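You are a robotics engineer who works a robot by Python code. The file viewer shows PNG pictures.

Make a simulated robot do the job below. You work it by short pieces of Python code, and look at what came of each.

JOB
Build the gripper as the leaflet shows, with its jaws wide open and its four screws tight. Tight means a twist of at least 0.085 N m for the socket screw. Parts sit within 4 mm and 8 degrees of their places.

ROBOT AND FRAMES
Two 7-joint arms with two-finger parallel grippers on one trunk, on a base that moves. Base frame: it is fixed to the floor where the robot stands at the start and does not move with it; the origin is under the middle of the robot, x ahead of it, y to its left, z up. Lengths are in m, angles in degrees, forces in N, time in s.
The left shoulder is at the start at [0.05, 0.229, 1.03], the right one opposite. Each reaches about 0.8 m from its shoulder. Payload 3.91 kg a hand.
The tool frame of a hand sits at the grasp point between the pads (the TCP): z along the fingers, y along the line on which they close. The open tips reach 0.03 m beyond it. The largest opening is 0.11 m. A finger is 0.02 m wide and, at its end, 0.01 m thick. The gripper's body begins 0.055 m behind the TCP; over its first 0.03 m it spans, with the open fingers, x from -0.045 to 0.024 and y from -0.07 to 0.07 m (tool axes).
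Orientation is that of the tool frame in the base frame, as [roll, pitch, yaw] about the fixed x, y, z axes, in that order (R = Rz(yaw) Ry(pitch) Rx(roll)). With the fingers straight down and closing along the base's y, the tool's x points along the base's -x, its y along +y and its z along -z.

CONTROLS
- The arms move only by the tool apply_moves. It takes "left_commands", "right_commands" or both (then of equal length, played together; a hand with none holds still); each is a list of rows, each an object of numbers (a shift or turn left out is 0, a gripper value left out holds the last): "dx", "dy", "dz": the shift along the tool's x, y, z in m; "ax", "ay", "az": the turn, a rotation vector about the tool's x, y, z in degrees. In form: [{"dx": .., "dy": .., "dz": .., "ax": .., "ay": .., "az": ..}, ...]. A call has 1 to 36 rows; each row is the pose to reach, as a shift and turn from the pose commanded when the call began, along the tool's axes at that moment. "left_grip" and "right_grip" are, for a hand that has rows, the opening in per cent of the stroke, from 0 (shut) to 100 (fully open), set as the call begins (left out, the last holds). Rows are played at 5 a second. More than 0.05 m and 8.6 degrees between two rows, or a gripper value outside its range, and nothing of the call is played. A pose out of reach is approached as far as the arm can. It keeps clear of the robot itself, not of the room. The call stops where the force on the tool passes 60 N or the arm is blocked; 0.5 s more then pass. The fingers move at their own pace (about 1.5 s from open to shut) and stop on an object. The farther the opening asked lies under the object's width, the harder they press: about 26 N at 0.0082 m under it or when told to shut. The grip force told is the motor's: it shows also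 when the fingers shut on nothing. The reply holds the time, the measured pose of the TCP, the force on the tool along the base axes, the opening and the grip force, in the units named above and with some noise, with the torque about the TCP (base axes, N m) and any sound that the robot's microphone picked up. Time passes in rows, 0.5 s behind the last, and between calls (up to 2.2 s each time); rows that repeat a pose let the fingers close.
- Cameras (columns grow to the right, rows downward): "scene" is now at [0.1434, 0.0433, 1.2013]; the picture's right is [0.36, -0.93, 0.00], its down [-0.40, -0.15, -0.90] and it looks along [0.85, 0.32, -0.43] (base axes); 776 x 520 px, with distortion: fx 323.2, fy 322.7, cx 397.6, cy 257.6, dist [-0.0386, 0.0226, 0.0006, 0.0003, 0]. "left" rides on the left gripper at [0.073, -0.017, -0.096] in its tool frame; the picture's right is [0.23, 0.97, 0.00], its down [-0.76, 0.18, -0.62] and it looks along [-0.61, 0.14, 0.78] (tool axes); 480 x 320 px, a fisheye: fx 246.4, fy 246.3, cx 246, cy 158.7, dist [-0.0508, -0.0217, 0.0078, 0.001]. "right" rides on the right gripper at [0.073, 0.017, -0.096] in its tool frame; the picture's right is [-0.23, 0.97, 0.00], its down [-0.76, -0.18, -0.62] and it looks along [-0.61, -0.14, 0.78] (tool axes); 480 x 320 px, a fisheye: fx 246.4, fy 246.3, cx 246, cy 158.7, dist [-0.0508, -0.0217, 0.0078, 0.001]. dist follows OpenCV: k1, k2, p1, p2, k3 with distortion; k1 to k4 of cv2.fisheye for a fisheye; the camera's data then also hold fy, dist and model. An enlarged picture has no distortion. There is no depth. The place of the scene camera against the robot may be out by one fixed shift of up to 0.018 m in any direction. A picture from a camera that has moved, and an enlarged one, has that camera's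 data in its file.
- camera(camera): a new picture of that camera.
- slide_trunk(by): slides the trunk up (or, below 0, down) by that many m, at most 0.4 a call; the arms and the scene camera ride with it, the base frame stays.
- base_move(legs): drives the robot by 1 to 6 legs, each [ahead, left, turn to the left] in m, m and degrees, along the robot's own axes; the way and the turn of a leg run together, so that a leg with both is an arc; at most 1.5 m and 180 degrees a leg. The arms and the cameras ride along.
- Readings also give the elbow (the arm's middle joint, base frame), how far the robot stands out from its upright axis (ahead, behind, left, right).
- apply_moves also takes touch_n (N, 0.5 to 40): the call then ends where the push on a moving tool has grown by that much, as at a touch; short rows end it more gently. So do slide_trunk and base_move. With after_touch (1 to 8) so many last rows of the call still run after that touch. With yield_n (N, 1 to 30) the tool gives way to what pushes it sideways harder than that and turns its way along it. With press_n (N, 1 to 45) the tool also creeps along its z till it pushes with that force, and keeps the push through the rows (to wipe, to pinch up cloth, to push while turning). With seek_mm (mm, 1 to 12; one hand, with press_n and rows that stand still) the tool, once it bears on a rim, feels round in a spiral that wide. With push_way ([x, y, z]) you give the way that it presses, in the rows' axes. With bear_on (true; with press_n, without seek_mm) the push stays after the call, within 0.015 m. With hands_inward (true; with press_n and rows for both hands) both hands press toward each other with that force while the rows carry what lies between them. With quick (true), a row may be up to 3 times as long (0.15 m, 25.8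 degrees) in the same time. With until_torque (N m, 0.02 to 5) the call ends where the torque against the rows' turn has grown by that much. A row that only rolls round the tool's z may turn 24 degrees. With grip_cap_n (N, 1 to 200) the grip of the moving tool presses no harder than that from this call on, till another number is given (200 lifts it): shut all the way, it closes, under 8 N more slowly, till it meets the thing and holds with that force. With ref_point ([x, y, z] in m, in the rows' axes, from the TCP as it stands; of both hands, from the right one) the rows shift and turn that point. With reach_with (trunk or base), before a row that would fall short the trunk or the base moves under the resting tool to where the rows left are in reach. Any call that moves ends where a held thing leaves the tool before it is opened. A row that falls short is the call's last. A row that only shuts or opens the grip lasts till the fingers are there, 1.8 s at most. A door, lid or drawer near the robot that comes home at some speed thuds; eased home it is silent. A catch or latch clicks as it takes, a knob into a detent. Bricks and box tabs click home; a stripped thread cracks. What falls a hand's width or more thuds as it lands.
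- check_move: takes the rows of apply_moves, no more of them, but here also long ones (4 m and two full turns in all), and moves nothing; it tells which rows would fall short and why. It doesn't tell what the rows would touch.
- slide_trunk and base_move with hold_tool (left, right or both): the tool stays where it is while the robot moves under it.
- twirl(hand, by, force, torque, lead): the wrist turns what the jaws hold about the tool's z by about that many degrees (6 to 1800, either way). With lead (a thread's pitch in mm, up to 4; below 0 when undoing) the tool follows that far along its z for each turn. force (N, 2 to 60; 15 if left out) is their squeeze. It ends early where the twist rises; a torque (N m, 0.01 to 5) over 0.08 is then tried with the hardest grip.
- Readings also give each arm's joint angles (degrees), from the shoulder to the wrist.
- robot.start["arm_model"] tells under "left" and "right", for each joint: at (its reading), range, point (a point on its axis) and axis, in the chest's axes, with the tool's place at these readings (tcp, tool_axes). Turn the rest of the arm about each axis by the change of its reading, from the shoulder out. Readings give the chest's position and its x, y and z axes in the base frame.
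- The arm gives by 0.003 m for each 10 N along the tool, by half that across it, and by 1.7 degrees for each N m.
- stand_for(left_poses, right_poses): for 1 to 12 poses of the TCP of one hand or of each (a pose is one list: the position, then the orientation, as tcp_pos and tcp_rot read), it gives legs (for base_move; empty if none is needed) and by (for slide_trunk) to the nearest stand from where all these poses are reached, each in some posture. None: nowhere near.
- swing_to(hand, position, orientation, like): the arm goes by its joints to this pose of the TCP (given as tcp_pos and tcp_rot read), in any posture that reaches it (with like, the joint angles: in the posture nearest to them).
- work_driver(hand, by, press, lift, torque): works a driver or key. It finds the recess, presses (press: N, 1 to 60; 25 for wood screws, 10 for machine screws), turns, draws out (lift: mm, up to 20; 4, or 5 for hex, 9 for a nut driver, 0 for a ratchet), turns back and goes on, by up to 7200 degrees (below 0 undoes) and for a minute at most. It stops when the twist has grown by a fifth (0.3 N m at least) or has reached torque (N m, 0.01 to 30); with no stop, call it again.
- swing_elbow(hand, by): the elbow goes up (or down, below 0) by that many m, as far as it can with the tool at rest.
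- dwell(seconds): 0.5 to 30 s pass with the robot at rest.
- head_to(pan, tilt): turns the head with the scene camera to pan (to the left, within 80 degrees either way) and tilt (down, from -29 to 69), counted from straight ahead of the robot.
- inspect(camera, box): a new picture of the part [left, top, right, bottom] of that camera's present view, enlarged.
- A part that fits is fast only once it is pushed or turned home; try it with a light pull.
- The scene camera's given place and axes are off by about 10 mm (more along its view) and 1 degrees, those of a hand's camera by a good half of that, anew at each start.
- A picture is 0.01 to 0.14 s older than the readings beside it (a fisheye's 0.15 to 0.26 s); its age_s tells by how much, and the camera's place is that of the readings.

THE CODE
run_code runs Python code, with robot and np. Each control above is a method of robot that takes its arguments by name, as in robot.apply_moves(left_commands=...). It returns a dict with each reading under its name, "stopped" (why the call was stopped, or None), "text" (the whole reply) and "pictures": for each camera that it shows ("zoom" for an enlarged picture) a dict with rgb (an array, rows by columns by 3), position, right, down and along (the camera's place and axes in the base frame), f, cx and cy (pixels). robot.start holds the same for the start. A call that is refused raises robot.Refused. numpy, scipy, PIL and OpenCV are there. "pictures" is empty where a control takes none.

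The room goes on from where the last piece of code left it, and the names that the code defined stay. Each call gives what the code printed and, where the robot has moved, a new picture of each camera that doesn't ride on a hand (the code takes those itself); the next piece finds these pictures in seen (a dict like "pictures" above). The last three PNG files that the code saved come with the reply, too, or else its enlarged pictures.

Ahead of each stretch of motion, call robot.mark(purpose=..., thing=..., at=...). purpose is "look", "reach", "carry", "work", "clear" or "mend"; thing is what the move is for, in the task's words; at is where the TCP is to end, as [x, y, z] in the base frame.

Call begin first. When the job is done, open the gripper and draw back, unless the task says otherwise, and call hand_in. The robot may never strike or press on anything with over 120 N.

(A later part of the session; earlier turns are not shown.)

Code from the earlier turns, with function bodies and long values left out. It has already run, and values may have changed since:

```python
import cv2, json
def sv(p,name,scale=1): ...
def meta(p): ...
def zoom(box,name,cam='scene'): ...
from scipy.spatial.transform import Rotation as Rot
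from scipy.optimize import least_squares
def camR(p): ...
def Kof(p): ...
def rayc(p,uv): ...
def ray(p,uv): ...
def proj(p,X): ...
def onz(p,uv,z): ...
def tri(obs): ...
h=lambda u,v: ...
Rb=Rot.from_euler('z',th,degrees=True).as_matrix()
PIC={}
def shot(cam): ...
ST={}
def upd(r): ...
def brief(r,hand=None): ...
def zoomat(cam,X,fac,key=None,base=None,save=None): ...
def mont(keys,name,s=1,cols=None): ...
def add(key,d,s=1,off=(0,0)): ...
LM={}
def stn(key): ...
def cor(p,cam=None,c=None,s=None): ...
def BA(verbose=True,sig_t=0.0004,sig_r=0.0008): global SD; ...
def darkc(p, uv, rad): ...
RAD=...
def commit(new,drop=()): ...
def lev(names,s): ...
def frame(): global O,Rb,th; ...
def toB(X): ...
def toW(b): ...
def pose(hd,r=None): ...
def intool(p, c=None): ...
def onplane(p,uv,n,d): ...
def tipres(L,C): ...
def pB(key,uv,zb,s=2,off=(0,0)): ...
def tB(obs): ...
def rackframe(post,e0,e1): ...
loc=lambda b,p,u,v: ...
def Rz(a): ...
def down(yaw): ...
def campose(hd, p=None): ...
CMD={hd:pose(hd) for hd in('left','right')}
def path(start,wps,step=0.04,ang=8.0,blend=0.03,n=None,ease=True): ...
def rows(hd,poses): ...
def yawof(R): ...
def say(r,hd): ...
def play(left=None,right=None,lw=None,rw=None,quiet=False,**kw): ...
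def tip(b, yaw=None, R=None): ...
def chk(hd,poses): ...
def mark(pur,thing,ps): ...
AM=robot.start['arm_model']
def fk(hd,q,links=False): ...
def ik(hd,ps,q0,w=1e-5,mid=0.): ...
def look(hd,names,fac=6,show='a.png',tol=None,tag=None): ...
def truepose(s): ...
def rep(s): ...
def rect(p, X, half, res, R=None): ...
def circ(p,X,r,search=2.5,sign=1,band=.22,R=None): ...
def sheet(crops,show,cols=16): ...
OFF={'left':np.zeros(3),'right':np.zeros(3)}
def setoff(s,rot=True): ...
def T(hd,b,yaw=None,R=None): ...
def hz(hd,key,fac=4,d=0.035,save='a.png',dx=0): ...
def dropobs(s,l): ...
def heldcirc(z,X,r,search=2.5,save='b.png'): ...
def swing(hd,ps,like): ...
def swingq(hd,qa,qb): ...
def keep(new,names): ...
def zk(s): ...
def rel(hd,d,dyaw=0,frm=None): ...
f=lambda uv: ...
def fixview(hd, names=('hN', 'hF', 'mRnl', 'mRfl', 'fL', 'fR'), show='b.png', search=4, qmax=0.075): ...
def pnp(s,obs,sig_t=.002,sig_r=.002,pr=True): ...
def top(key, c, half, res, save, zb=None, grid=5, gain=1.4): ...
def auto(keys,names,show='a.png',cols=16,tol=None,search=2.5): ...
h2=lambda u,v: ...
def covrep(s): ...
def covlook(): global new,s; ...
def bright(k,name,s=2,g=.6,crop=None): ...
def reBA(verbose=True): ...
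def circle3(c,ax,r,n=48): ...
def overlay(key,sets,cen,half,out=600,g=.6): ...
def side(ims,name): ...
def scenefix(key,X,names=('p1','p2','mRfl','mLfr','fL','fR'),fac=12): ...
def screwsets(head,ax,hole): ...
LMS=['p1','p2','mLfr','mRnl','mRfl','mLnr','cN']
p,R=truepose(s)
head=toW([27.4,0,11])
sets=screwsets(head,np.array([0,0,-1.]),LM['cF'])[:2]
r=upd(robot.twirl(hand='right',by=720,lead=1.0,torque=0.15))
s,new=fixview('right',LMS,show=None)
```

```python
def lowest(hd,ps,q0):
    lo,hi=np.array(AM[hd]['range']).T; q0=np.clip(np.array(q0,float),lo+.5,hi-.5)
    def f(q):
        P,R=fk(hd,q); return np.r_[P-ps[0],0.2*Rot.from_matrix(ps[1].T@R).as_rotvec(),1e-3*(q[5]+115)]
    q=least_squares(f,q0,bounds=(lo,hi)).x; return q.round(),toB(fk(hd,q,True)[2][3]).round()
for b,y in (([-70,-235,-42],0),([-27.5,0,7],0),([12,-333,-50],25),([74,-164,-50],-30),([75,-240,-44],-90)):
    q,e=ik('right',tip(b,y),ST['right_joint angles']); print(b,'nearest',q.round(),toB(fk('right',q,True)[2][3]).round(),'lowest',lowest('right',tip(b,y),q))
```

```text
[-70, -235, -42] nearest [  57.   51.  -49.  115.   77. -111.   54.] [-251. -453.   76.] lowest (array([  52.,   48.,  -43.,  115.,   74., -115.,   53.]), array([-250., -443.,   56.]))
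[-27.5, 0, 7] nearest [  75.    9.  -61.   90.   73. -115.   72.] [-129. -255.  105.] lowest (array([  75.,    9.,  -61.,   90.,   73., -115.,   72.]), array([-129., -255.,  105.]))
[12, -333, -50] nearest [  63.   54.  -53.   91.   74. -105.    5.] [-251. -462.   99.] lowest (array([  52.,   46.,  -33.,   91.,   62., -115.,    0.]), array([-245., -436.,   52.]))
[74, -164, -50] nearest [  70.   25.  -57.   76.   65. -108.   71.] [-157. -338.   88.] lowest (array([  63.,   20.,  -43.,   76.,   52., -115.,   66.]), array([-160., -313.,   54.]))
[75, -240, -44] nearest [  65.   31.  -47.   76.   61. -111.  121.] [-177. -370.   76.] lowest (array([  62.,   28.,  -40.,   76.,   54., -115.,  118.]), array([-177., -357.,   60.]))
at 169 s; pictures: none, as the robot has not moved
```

```python
OFF['right']=Rb@np.array([1.3,1.2,-1.2])/1000
b2=toB(LM['s2']); mark('reach','second screw',tip([b2[0],b2[1],-42.3],0))
g=T('right',[b2[0],b2[1],-34],0)
pth=path(CMD['right'],[rel('right',[0,0,42]),T('right',[-40,-140,45],-20),T('right',[b2[0],b2[1],5],0),g],blend=.025); chk('right',pth)
r=play(right=pth+[g,g],rw=22); print(toB(ST['right_elbow']))
LMR=['mRnl','mRnr','mRfl','mRfr','jawBh','fR','fL']
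s,new=fixview('right',LMR,show=None); pnp(s,new,sig_t=.0015,sig_r=.0015); rep(s)
z=hz('right',s,6,0.033,None); bright(z,'c.png',1.2,.5)
Xc,rr,q,I=circ(cor(s+'_z'),LM['s2'],3.25); print(toB(Xc),rr,q)
```

```text
check: every row is in reach
t=172.1 right tip=[ -70.3 -234.1  -34. ] yaw=0.1 z=[ 0.002 -0.003 -1.   ] F=[ 0.2  0.  -0.1] T=[-0.013  0.025  0.03 ] w=21.4 g=0.1 q=[ 82  58 -79 116  88 -96  57] stop=None
    ["right joints allow a turn about the tool's z of: [110.0, -220.0]"]
[-252.2917 -473.6758  157.5861]
pnp R34 {'mRnl': 0.2, 'mRnr': 0.4, 'jawBh': 0.3, 'fR': 0.1} [0.   0.03 0.01] [ 0.5 -0.4 -0.5]
R34 tip true [ -70.12 -235.12  -34.36] yaw 0.03 z [ 0.0034 -0.0025 -1.    ] | cam [ -70.42 -234.66  -33.78] | read [ -70.28 -234.13  -34.01] | cmd [ -71.18 -236.02  -32.8 ]
[ -69.9346 -234.5569  -37.8414] 3.2678908695990723 0.02829980239600813
at 172 s; pictures: scene, c.png
```

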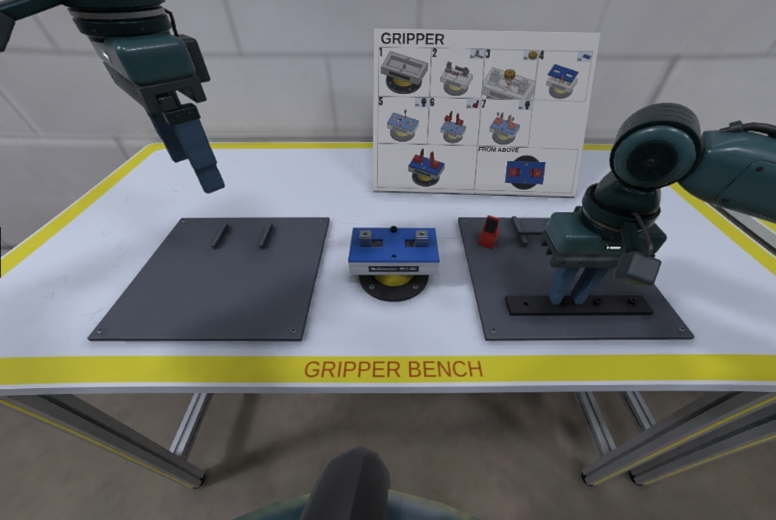

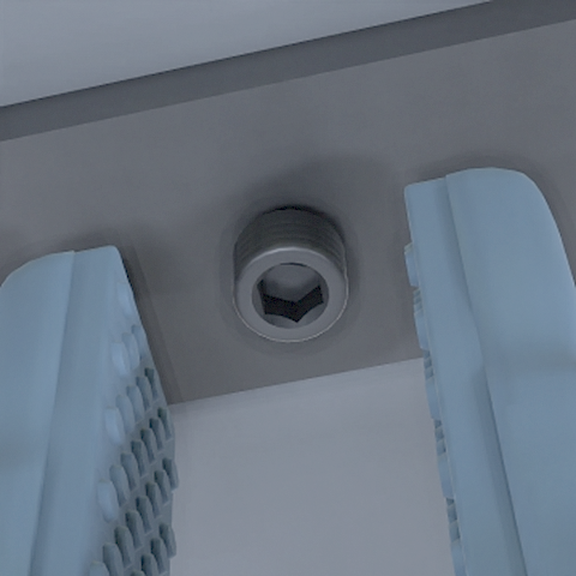

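```python
g=rel('right',[.2,.5,-8.1]); r=play(right=[rel('right',[.2,.5,-5]),g,g],quiet=True)
r=play(right=[g],rw=0)
s,new=fixview('right',LMR,show=None); pnp(s,new,sig_t=.0015,sig_r=.0015,pr=False); rep(s)
p,R=truepose(s); HT=R.T@(Xc-p); HT[1]=0.0001; print('head in tool',HT*1000)
if 0.007<r['right_width']<0.0105:
    OFF['right']=Rb@np.array([.4,1.4,-1.2])/1000
    mark('carry','second screw',tip([-27.6,0,11],0))
    g=T('right',[-27.6,-.1,19],0)
    pth=path(CMD['right'],[rel('right',[0,0,60]),T('right',[-40,-90,52],0),T('right',[-27.6,0,46],0),g],blend=.025)
    r=play(right=pth+[g,g])
    LMS=['p1','p2','mLfr','mRnl','mRfl','mLnr','fL','fR']
    def screwlook(hole,tag):
        global s,new
        s,new=fixview('right',LMS,show=None); pnp(s,new,sig_t=.0015,sig_r=.0015); rep(s)
        z=hz('right',s,6,0.036,None); scenefix(tag+'_z',hole+[0,0,.005])
        p,R=truepose(s); head=p+R@HT; print('model head',toB(head),'tip',toB(head+.0157*R[:,2]))
        sets=screwsets(head,R[:,2],hole); side([overlay(k,sets,head+.009*R[:,2],14) for k in(s+'_z',tag+'_z')],'a.png')
    screwlook(LM['cN'],'S29')
```

```text
t=173.6 right tip=[ -70.9 -236.6  -41.8] yaw=-0.1 z=[ 0.002 -0.002 -1.   ] F=[ 0.3 -0.5 -1. ] T=[ 0.016 -0.016 -0.02 ] w=8.2 g=25.6 q=[ 81  58 -79 116  87 -95  57] stop=None
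    ["right joints allow a turn about the tool's z of: [110.0, -220.0]"]
R35 tip true [ -69.58 -234.89  -42.47] yaw -0.05 z [ 0.0036 -0.0023 -1.    ] | cam [ -69.39 -234.65  -42.8 ] | read [ -70.91 -236.61  -41.81] | cmd [ -70.98 -235.52  -40.9 ]
head in tool [ 0.3414  0.1    25.3651]
t=176.1 right tip=[-26.8  -0.2  19.5] yaw=0.1 z=[ 0.002 -0.002 -1.   ] F=[-0.3 -0.   0.3] T=[-0.038 -0.019  0.   ] w=8.2 g=26.1 q=[ 93  15 -83  89  92 -98  75] stop=None
    ["right joints allow a turn about the tool's z of: [100.0, -240.0]"]
pnp R36 {'p1': 0.2, 'p2': 0.7, 'mLfr': 0.1, 'mRnl': 0.5, 'mRfl': 0.2, 'fL': 0.2, 'fR': 0.8} [-0.1  -0.01  0.03] [-0.2  1.1  0.8]
R36 tip true [-25.99  -0.17  18.57] yaw -0.05 z [ 0.0025 -0.0028 -1.    ] | cam [-26.12  -1.12  17.82] | read [-26.75  -0.21  19.49] | cmd [-28.   -1.5  20.2]
pnp S29 {'p1': 0.7, 'p2': 0.8, 'mRfl': 0.5, 'mLfr': 0.2, 'fL': 0.4, 'fR': 0.8} [-0.01 -0.01 -0.01] [ 0.2 -0.1 -0.1]
model head [-26.3465  -0.0612  23.2073] tip [-26.3068  -0.1055   7.5074]
at 176 s; pictures: scene, a.png
```

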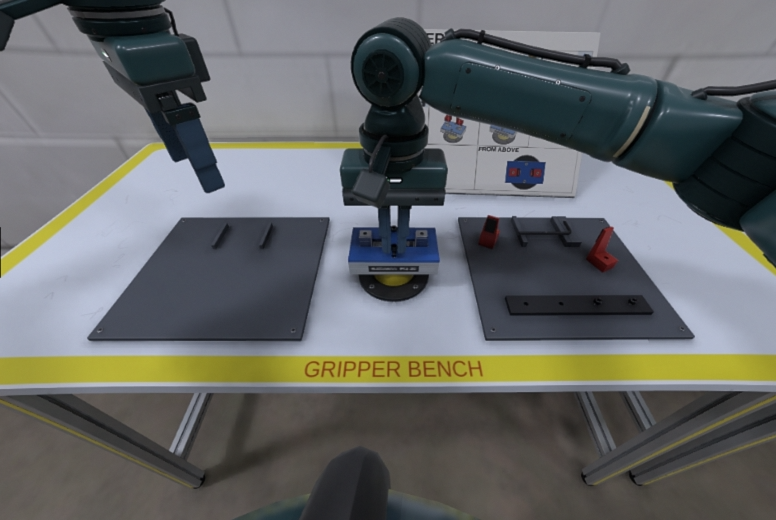

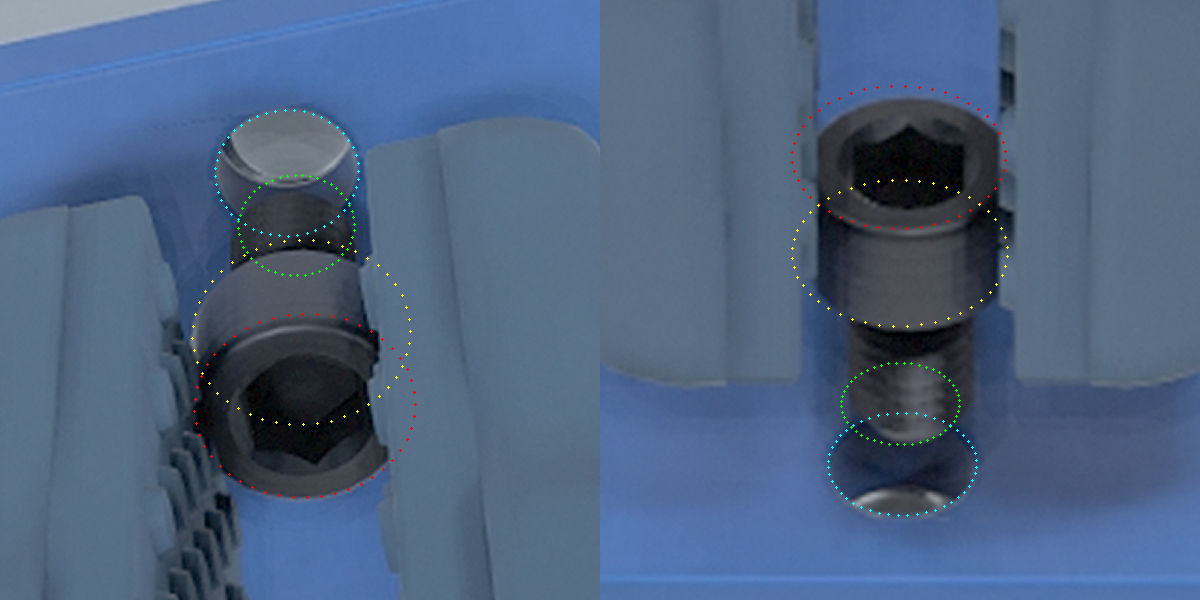

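```python
r=play(right=[rel('right',[-1.4,.4,d]) for d in(-.5,-1.5,-3,-5,-7,-8.2,-9,-9.6,-10)],touch_n=4)
screwlook(LM['cN'],'S30')
```

```text
t=178.8 right tip=[-30.4  -0.   12.1] yaw=-0.0 z=[ 0.007  0.002 -1.   ] F=[-0.1  0.3 -0.1] T=[0.016 0.016 0.   ] w=8.2 g=25.8 q=[ 92  15 -83  90  91 -97  75] stop=stopped in row 9 (right hand): the force on the tool changed by as much as was asked; the commanded pose now lies on the row's line, as far along as the tool got
    ["right joints allow a turn about the tool's z of: [100.0, -240.0]", "stopped in row 9 (right hand): the force on the tool changed by as much as was asked; the commanded pose now lies on the row's line, as far along as the tool got"]
pnp R37 {'p1': 0.2, 'p2': 1.1, 'mLfr': 0.3, 'mRnl': 0.7, 'mRfl': 0.7, 'fL': 0.5, 'fR': 1.1} [-0.11  0.07 -0.02] [-0.1  0.2 -1.6]
R37 tip true [-27.71   0.09  10.17] yaw -0.11 z [ 0.0081 -0.0017 -1.    ] | cam [-27.45   0.01  11.91] | read [-30.36  -0.01  12.09] | cmd [-30.36  -0.01  12.09]
pnp S30 {'p1': 0.9, 'p2': 0.9, 'mRfl': 0.4, 'mLfr': 0.2, 'fL': 0.4, 'fR': 0.8} [-0.   -0.01 -0.01] [ 0.2 -0.1 -0.2]
model head [-28.0873   0.1968  14.7992] tip [-27.9597   0.1706  -0.9002]
at 179 s; pictures: scene, a.png
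```

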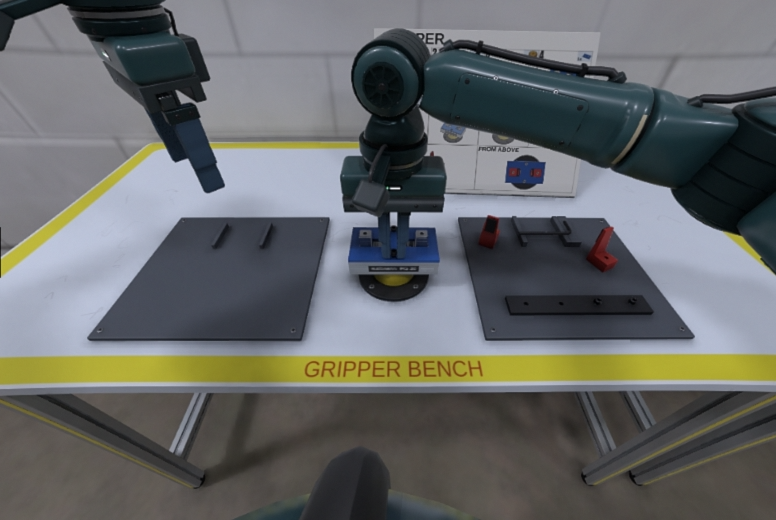

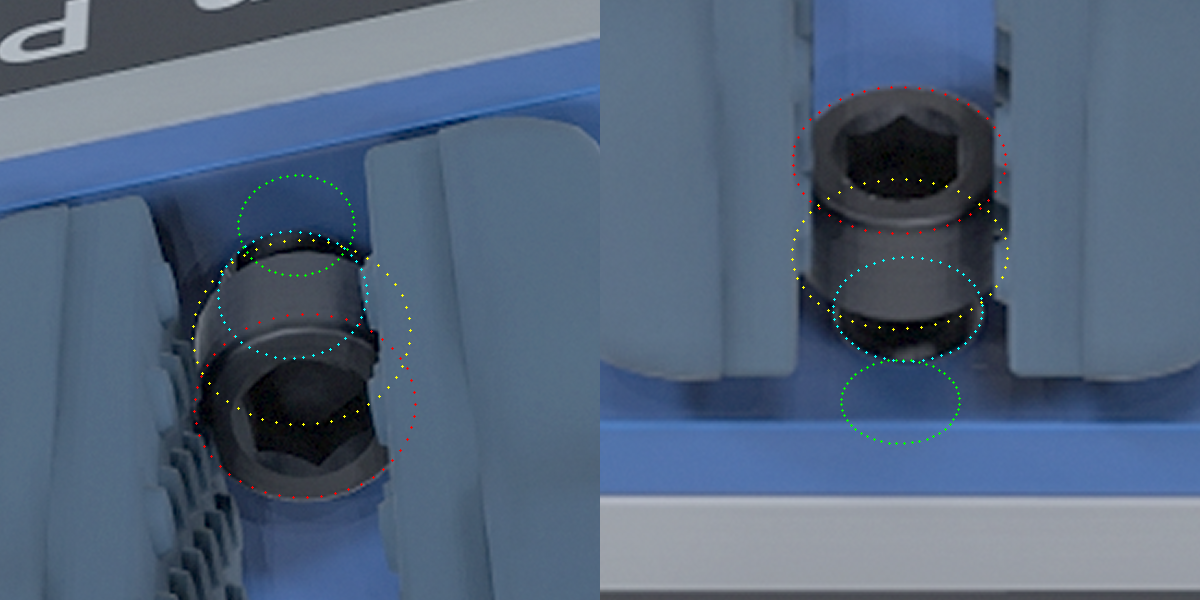

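```python
mark('work','second screw',tip([-27.6,0,7],0))
for i in range(2):
    r=upd(robot.twirl(hand='right',by=1800 if i==0 else 720,lead=1.0,torque=0.15)); CMD['right']=pose('right'); say(r,'right')
    s,new=fixview('right',LMS,show=None); pnp(s,new,sig_t=.0015,sig_r=.0015); rep(s)
    p,R=truepose(s)
    if r['stopped'] or toB(p+.03*R[:,2])[2]<6.3: break
z=hz('right',s,6,0.036,None); scenefix('S31_z',toW([-27,0,10]))
head=toW([-27.6,0,11]); sets=screwsets(head,np.array([0,0,-1.]),LM['cN'])[:2]; side([overlay(k,sets,head,18) for k in(s+'_z','S31_z')],'a.png')
```

```text
t=239.4 right tip=[-28.5   1.1   7. ] yaw=-80.7 z=[-0.016  0.001 -1.   ] F=[0.2 0.3 0.7] T=[0.003 0.009 0.02 ] w=15.9 g=0.0 q=[  74    9  -61   89   73 -115  153] stop=None
    ['fingers rolled: 1160.0', 'strokes: 7']
pnp R38 {'p1': 0.2, 'mRnl': 0.2, 'mRfl': 0.2} [ 0.02  0.02 -0.08] [0.9 0.3 0. ]
R38 tip true [-27.55   0.4    6.29] yaw -80.71 z [-0.0152 -0.     -0.9999] | cam [-28.31   0.36   6.31] | read [-28.46   1.1    6.99] | cmd [-28.46   1.1    6.99]
pnp S31 {'p1': 0.8, 'p2': 1.0, 'mRfl': 0.4, 'mLfr': 0.2, 'fL': 0.4, 'fR': 0.8} [-0.   -0.01 -0.01] [ 0.2 -0.1 -0.1]
at 239 s; pictures: scene, a.png
```

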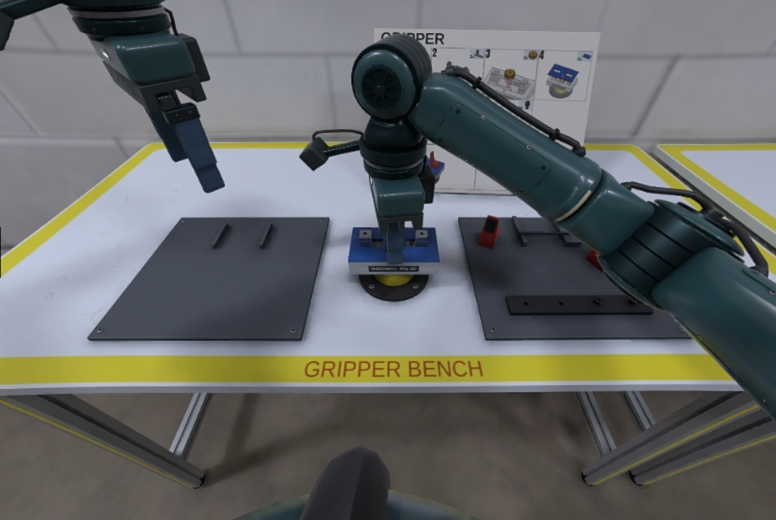

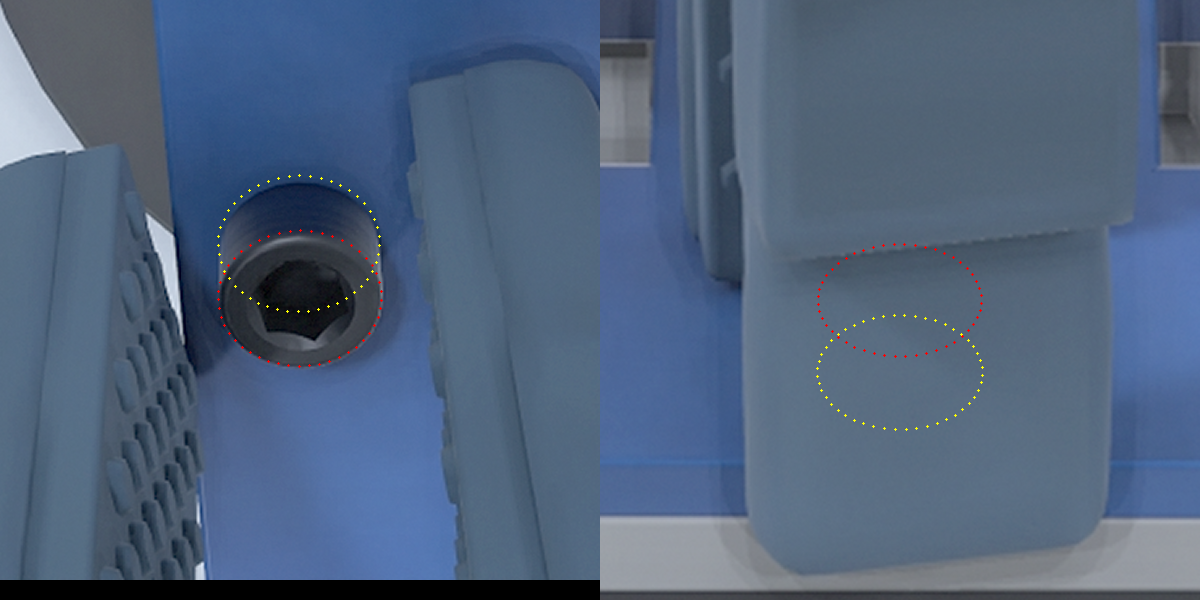

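```python
g=rel('right',[0,-.3,1.7]); r=play(right=[g,g],quiet=True)
r=upd(robot.twirl(hand='right',by=720,lead=1.0,torque=0.15)); CMD['right']=pose('right'); say(r,'right')
s,new=fixview('right',LMS,show=None); pnp(s,new,sig_t=.0015,sig_r=.0015); rep(s)
z=hz('right',s,6,0.036,None); scenefix('S32_z',toW([-27,0,10]))
side([overlay(k,sets,head,18) for k in(s+'_z','S32_z')],'a.png')
```

```text
t=272.1 right tip=[-28.1   0.    8.3] yaw=-53.8 z=[-0.013  0.003 -1.   ] F=[ 0.3 -0.2 -0.5] T=[ 0.006 -0.013 -0.01 ] w=14.7 g=0.0 q=[  74    9  -60   89   72 -116  125] stop=the twist at the wrist rose to the torque asked for
    ['fingers rolled: 293.0', 'strokes: 4', 'stopped: the twist at the wrist rose to the torque asked for']
pnp R39 {'p1': 0.2, 'p2': 0.6, 'mLfr': 0.9, 'mRnl': 0.2, 'fL': 0.8} [ 0.02 -0.03  0.03] [ 0.4  0.5 -1.4]
R39 tip true [-27.44  -0.04   7.7 ] yaw -53.80 z [-0.014   0.0032 -0.9999] | cam [-28.05  -0.42   9.06] | read [-28.12   0.04   8.29] | cmd [-28.12   0.04   8.29]
pnp S32 {'p1': 0.8, 'p2': 1.0, 'mRfl': 0.3, 'mLfr': 0.1, 'fL': 0.3, 'fR': 0.8} [-0.   -0.01 -0.  ] [ 0.2 -0.1 -0.1]
at 272 s; pictures: scene, a.png
```

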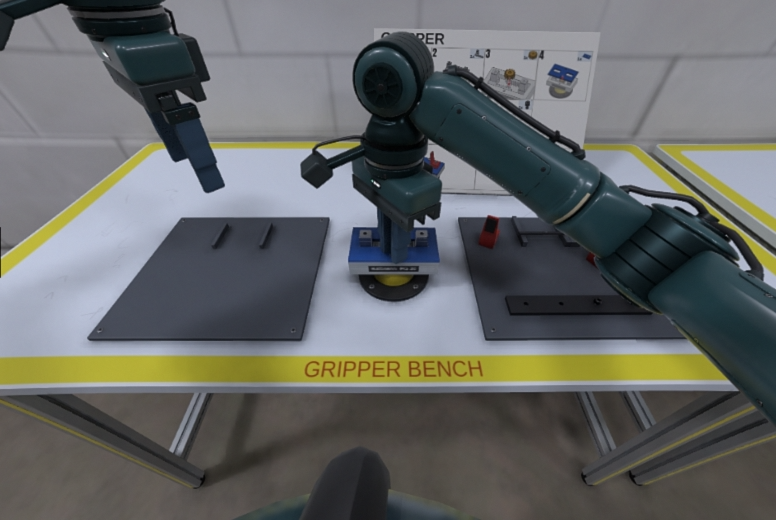

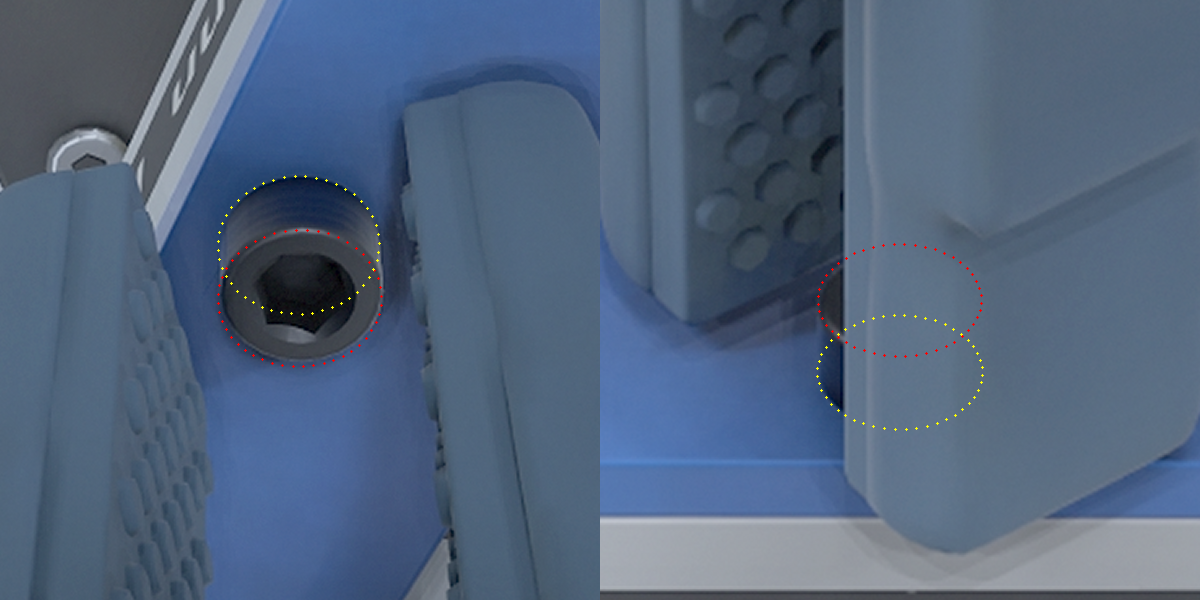

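```python
OFF['right']=Rb@np.array([1.3,1.2,-1.2])/1000
ja_=toB(LM['jawAh']); yJA=151.3
mark('reach','first jaw',tip([ja_[0],ja_[1],-50],yJA))
g=T('right',[ja_[0],ja_[1],-28],yJA)
pth=path(CMD['right'],[rel('right',[0,0,42]),T('right',[10,-80,55],30),T('right',[ja_[0],ja_[1],35],135),T('right',[ja_[0],ja_[1],15],yJA),g],blend=.025,ang=8.4); print(len(pth)); chk('right',pth)
r=play(right=pth+[g,g],rw=42); print(toB(ST['right_elbow']))
s,new=fixview('right',['jawAh','mRfl','mRnl','p1','p2','mRfr','fR']); newc={k:v for k,v in new.items() if k[1]!='jawAh'}; pnp(s,newc,sig_t=.0015,sig_r=.0015); rep(s)
z=hz('right',s,3.5,0.025,None); bright(z,'c.png',2,.7)
Xc,rr,q,I=circ(cor(s+'_z'),LM['jawAh'],3.3); print(toB(Xc),rr,q)
```

```text
28
check: right hand would fall short: row 24, 25, 26, 27, 28 (row 24: joint 3, 7 at its end (1 is at the shoulder); short by 0.001 m and 81.0 degrees; another posture of the arm reaches the last pose; with reach_with the robot looks for a place from which the rows are in reach)
t=278.2 right tip=[  74.7 -164.7  -25.9] yaw=151.2 z=[-0.002  0.001 -1.   ] F=[-0.2  0.5  0.2] T=[ 0.016  0.016 -0.02 ] w=41.7 g=0.1 q=[  86   30  -81   75   85  -95 -107] stop=None
    ["right joints allow a turn about the tool's z of: [280.0, -60.0]"]
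[-153.2195 -360.2707  167.7861]
pnp R40 {'mRfl': 0.0} [-0.01 -0.   -0.  ] [ 0.4 -1.  -0.6]
R40 tip true [  74.49 -165.06  -27.5 ] yaw 151.28 z [-0.0047  0.0035 -1.    ] | cam [  74.4  -163.92  -26.86] | read [  74.67 -164.68  -25.91] | cmd [  72.45 -165.15  -26.8 ]
[  74.1408 -163.9669  -36.8   ] 3.497000413067784 0.033662128961442335
at 278 s; pictures: scene, b.png, c.png
```

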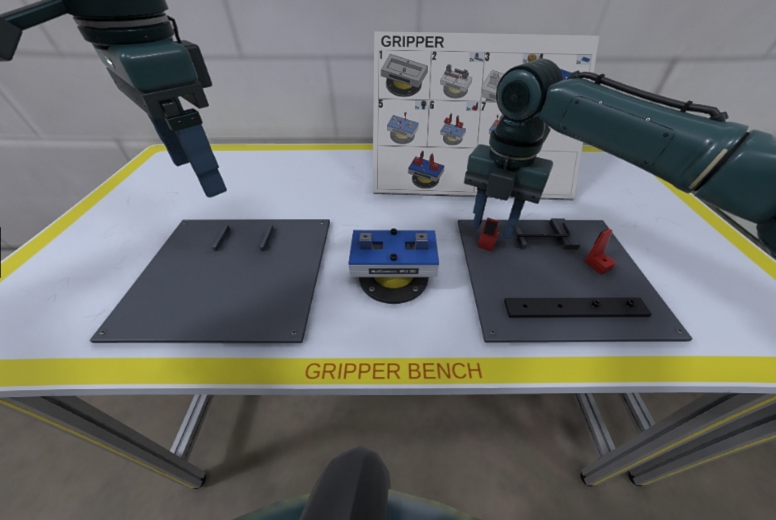

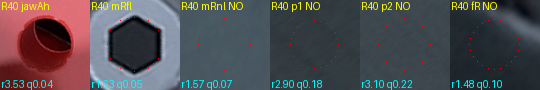

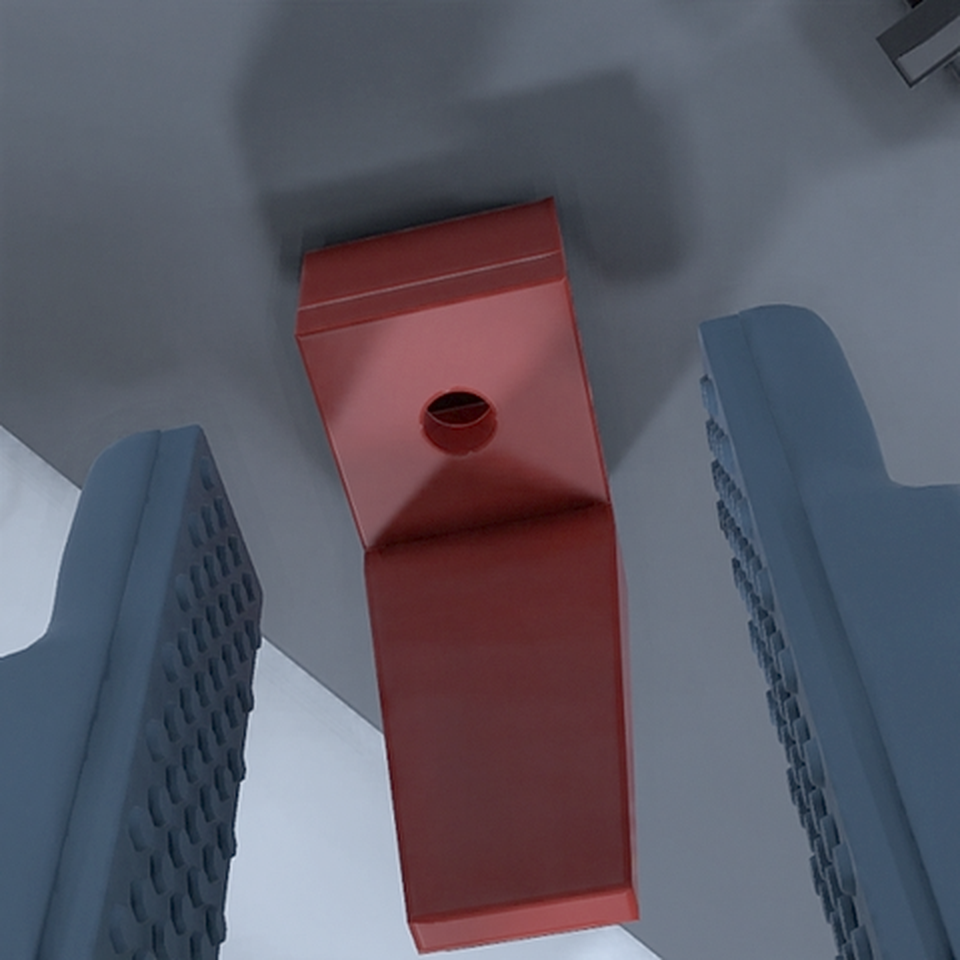

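```python
cs=[pB(s+'_z',uv,-36.8) for uv in [(296,335),(569,276),(611,503),(365,549)]]; d=cs[1]-cs[0]; print(np.degrees(np.arctan2(d[1],d[0])),np.linalg.norm(d),np.mean(cs,0))
g=rel('right',[-.4,1.1,-22]); r=play(right=[rel('right',[-.4,1.1,-8]),rel('right',[-.4,1.1,-17]),g,g],quiet=True)
r=play(right=[g],rw=0)
s,new=fixview('right',['mRfl','mRfr','mRnl'],show=None); pnp(s,new,sig_t=.0015,sig_r=.001); rep(s)
z=hz('right',s,4.5,0.02,None); bright(z,'c.png',2,.7)
Xc,rr,q,I=circ(cor(s+'_z'),LM['jawAh'],3.5); p,R=truepose(s); JT=R.T@(Xc-p); print(toB(Xc),rr,q,'in tool',JT*1000)
```

```text
-118.34579565873769 24.963549142685395 [  74.179 -164.145  -36.8  ]
t=280.2 right tip=[  74.3 -164.   -49. ] yaw=151.2 z=[-0.002  0.001 -1.   ] F=[0.2 0.2 0.6] T=[ 0.003  0.009 -0.02 ] w=24.2 g=26.2 q=[  83   30  -82   76   83  -93 -106] stop=None
    ["right joints allow a turn about the tool's z of: [280.0, -60.0]"]
pnp R41 {'mRfl': 0.1} [-0.   -0.01 -0.  ] [ 2.  -0.1 -0.5]
R41 tip true [  72.82 -163.74  -49.5 ] yaw 151.20 z [-0.0034  0.0038 -1.    ] | cam [  70.98 -163.04  -49.02] | read [  74.25 -164.02  -49.01] | cmd [  72.05 -164.05  -48.8 ]
[  73.9409 -164.2715  -36.8   ] 3.590224743325775 0.04145653476827754 in tool [ 1.1747 -0.092  17.2896]
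at 280 s; pictures: scene, c.png
```

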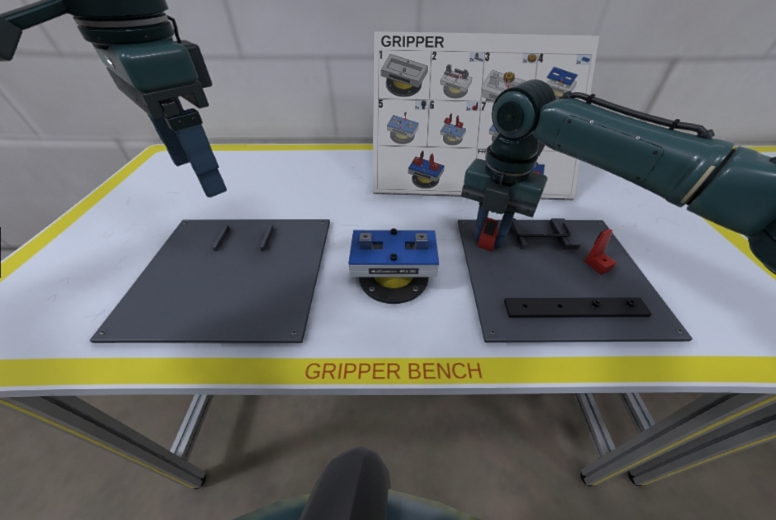

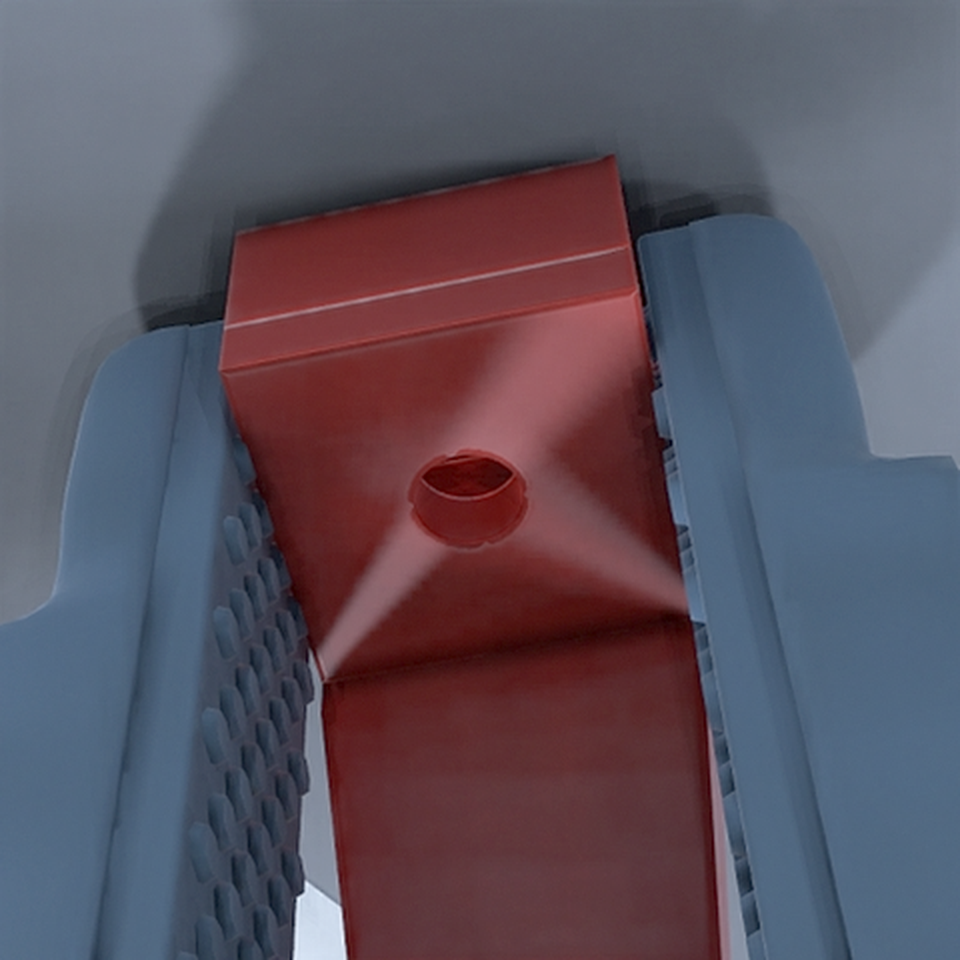

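```python
zt0=intool(s+'_z'); cs=[onplane(zt0,h2(*uv),[0,0,1],JT[2])*1000 for uv in [(219,371),(637,291)]]; print(cs,np.linalg.norm(cs[1]-cs[0]))
cs=[onplane(zt0,h2(*uv),[0,0,1],JT[2]+.017)*1000 for uv in [(236,234),(615,155)]]; print(cs,np.linalg.norm(cs[1]-cs[0]))
def go(hd,pth,hold=2,w=None,**kw):
    t=robot.check_move(**{hd+'_commands':rows(hd,pth)})['text']
    if 'every row is in reach' not in t: print('NOT MOVED:',t); return None
    k={hd:pth+[pth[-1]]*hold,('lw' if hd=='left' else 'rw'):w}; return play(**k,**kw)
OFF['right']=Rb@np.array([1.2,1.0,-1.2])/1000
mark('carry','first jaw',tip([0,-38,14],90))
g=T('right',[0,-38,29.5],90)
r=go('right',path(CMD['right'],[rel('right',[0,0,75]),T('right',[15,-60,50],100),T('right',[0,-38,48],90),g],blend=.02))
LM['sF']=toW([27.4,0,11]); LM['sN']=toW([-27.6,0,11]); RAD['sF']=RAD['sN']=.00325
s,new=fixview('right',['sF','sN','fR','fL','p1','mLnr','mLfr'])
z=hz('right',s,2.4,0.035,None); bright(z,'c.png',2,.7)
scenefix('S33_z',toW([0,-30,25]),names=('p1','mRfl','mLfr','fL','fR'),fac=9); bright('S33_z','d.png',1.5,.7)
```

```text
[array([ 13.7546, -12.506 ,  17.2896]), array([13.5014, 12.4289, 17.2896])] 24.93618513861864
[array([ 13.6209, -12.5806,  34.2896]), array([13.5885, 12.54  , 34.2896])] 25.120537956443425
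t=283.3 right tip=[ -1.2 -39.9  31.2] yaw=90.1 z=[-0.002  0.003 -1.   ] F=[ 0.3  0.4 -0.2] T=[-0.032 -0.     0.   ] w=24.1 g=25.9 q=[ 93  20 -82  87  92 -99 -22] stop=None
    ["right joints allow a turn about the tool's z of: [190.0, -150.0]"]
pnp S33 {'p1': 0.9, 'mRfl': 0.4, 'mLfr': 0.1, 'fL': 0.2, 'fR': 0.6} [-0.01 -0.01 -0.  ] [ 0.2 -0.1  0. ]
at 283 s; pictures: scene, b.png, c.png, d.png
```

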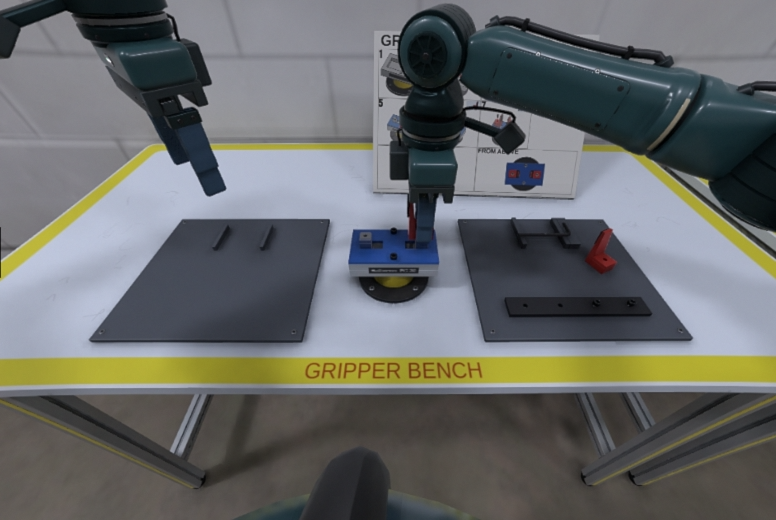

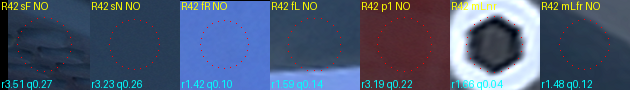

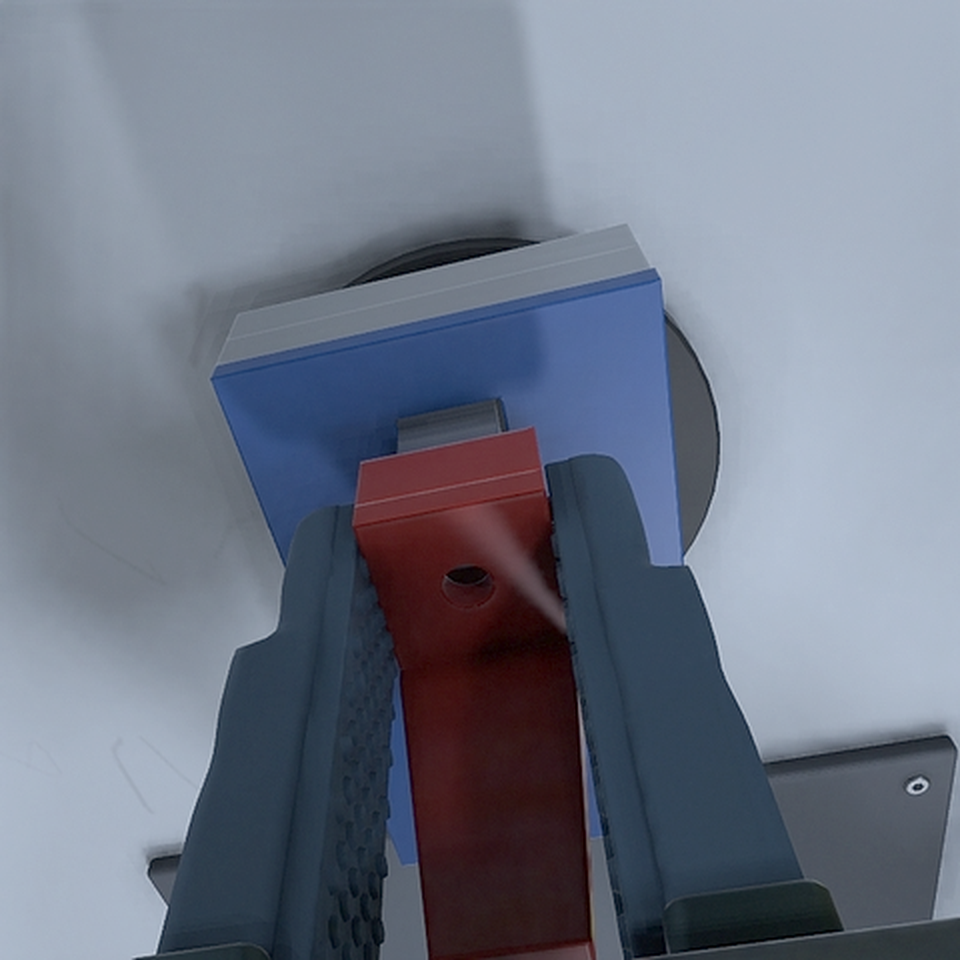

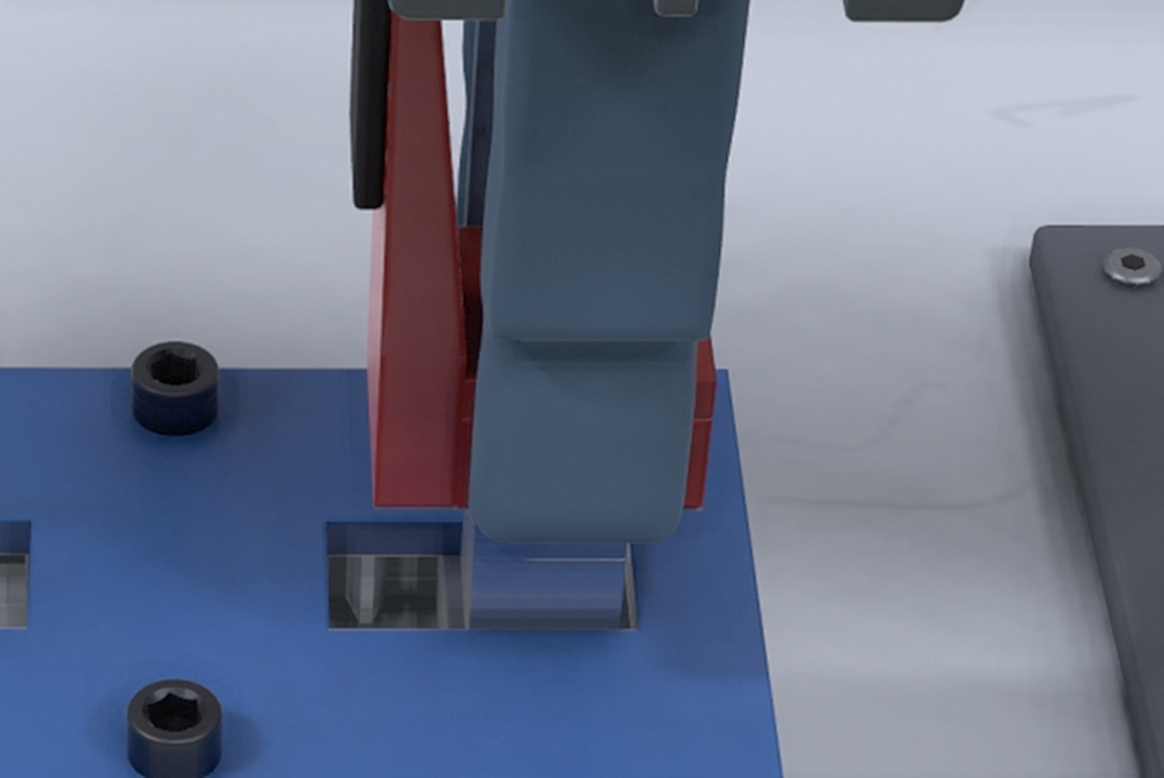

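```python
print('cover FR',pB('S33_z',(728,370),5,1.5),'post seam',pB('S33_z',(473,560),14,1.5),pB('S33_z',(629,560),14,1.5))
LM['cFR']=toW([34.7,-62.1,5]); LM['cNR']=toW([-35.15,-62.0,5]); LM['uFR']=toW([34.85,-61.8,-24]); LM['uNR']=toW([-34.85,-61.8,-24])
LM['cFL']=toW([34.7,61.5,5]); LM['cNL']=toW([-35.15,61.6,5]); LM['uFL']=toW([34.85,61.8,-24]); LM['uNL']=toW([-34.85,61.8,-24])
ob={k:v for k,v in new.items() if k[1]=='mLnr'}
for l,uv in dict(cFR=(211,379),cNR=(661,279),uFR=(238,313),uNR=(627,224)).items(): ob[(s+'_z',l)]=h2(*uv)
pnp(s,ob,sig_t=.0015,sig_r=.001); rep(s); sJ=s
p,R=truepose(s); print('hole top',toB(p+R@JT),'socket mouth',toB(p+R@(JT+[0,0,.017])))
print('near back bottom',tB([(s+'_z',(535,427),2),('S33_z',(704,508),1.5)]),'top',tB([(s+'_z',(546,490),2),('S33_z',(716,371),1.5)]))
print('post back edge',pB(s+'_z',(398,422),5),pB(s+'_z',(498,399),5))
```

```text
cover FR [ 34.1762 -62.4353   5.    ] post seam [ -8.1759 -31.1574  14.    ] [ -8.1606 -47.4625  14.    ]
pnp R42 {'mLnr': 0.3, 'cFR': 0.5, 'cNR': 0.5, 'uFR': 0.5, 'uNR': 0.4} [-0.02 -0.    0.03] [ 1.4 -1.5 -1. ]
R42 tip true [ -0.94 -39.49  29.49] yaw 90.23 z [-0.0011  0.005  -1.    ] | cam [ -1.73 -37.62  30.46] | read [ -1.2  -39.94  31.19] | cmd [ -1.2 -39.   30.7]
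hole top [ -0.8343 -40.7285  42.1905] socket mouth [ -0.8527 -40.6428  25.1907]
near back bottom (array([-13.5, -53.7,  26. ]), [0.2, 0.2]) top (array([-13.4, -53.7,  43.5]), [0.1, 0.1])
post back edge [  7.9186 -48.4923   5.    ] [ -8.5129 -48.8108   5.    ]
at 283 s; pictures: none, as the robot has not moved
```

```python
TPL={}
def learn(s,names):
    hd=PIC[s+'_full']['cam']
    for l in names:
        z=zoomat(hd,proj(cor(s+'_full'),LM[l]),6,s+'_'+l,PIC[s+'_full']); TPL[(hd,l)]=rect(cor(s+'_'+l),LM[l],3,.06)[0].astype(np.float32)
def track(hd,names,circs=(),sig_r=.001):
    s,new=fixview(hd,list(circs),show=None); b=PIC[s+'_full']
    for l in names:
        zoomat(hd,proj(cor(b),LM[l]),6,s+'_'+l,b); p=cor(s+'_'+l); im,G=rect(p,LM[l],8,.06)
        m=cv2.matchTemplate(im.astype(np.float32),TPL[(hd,l)],cv2.TM_CCOEFF_NORMED); y,x=np.unravel_index(m.argmax(),m.shape); n=TPL[(hd,l)].shape[0]//2
        if m.max()>.85: new[(s+'_'+l,l)]=proj(p,G[y+n,x+n])
    pnp(s,new,sig_t=.002,sig_r=sig_r); rep(s); return s
learn(sJ,['cFR','cNR'])
JT[0]+=.0003
def jawrep(s): p,R=truepose(s); print('hole top',toB(p+R@JT).round(2),'socket mouth',toB(p+R@(JT+[0,0,.017])).round(2))
g=rel('right',[.85,1.75,-2],-.2); r=play(right=[g,g,g])
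s=track('right',['cFR','cNR'],['mLnr']); jawrep(s)
scenefix('S34_z',toW([0,-30,25]),names=('p1','mRfl','mLfr','fL','fR'),fac=9); bright('S34_z','d.png',1.5,.7)
```

```text
t=284.0 right tip=[ -1.4 -37.1  29.8] yaw=89.7 z=[-0.002  0.005 -1.   ] F=[-0.8  0.4 -0.2] T=[0.003 0.009 0.01 ] w=24.1 g=25.8 q=[ 93  19 -82  87  92 -99 -22] stop=None
    ["right joints allow a turn about the tool's z of: [190.0, -150.0]"]
pnp R43 {'mLnr': 1.1, 'cFR': 0.5, 'cNR': 0.4} [-0.05 -0.05  0.02] [ 1.8 -0.3 -0.9]
R43 tip true [ -0.05 -37.17  27.93] yaw 89.77 z [-0.0016  0.0068 -1.    ] | cam [ -1.73 -36.24  28.93] | read [ -1.42 -37.07  29.79] | cmd [ -0.35 -37.25  28.7 ]
hole top [  0.05 -38.73  40.63] socket mouth [  0.02 -38.62  23.64]
pnp S34 {'p1': 0.9, 'mRfl': 0.4, 'mLfr': 0.1, 'fL': 0.2, 'fR': 0.7} [-0.01 -0.01 -0.  ] [ 0.2 -0.1  0. ]
at 284 s; pictures: scene, d.png
```

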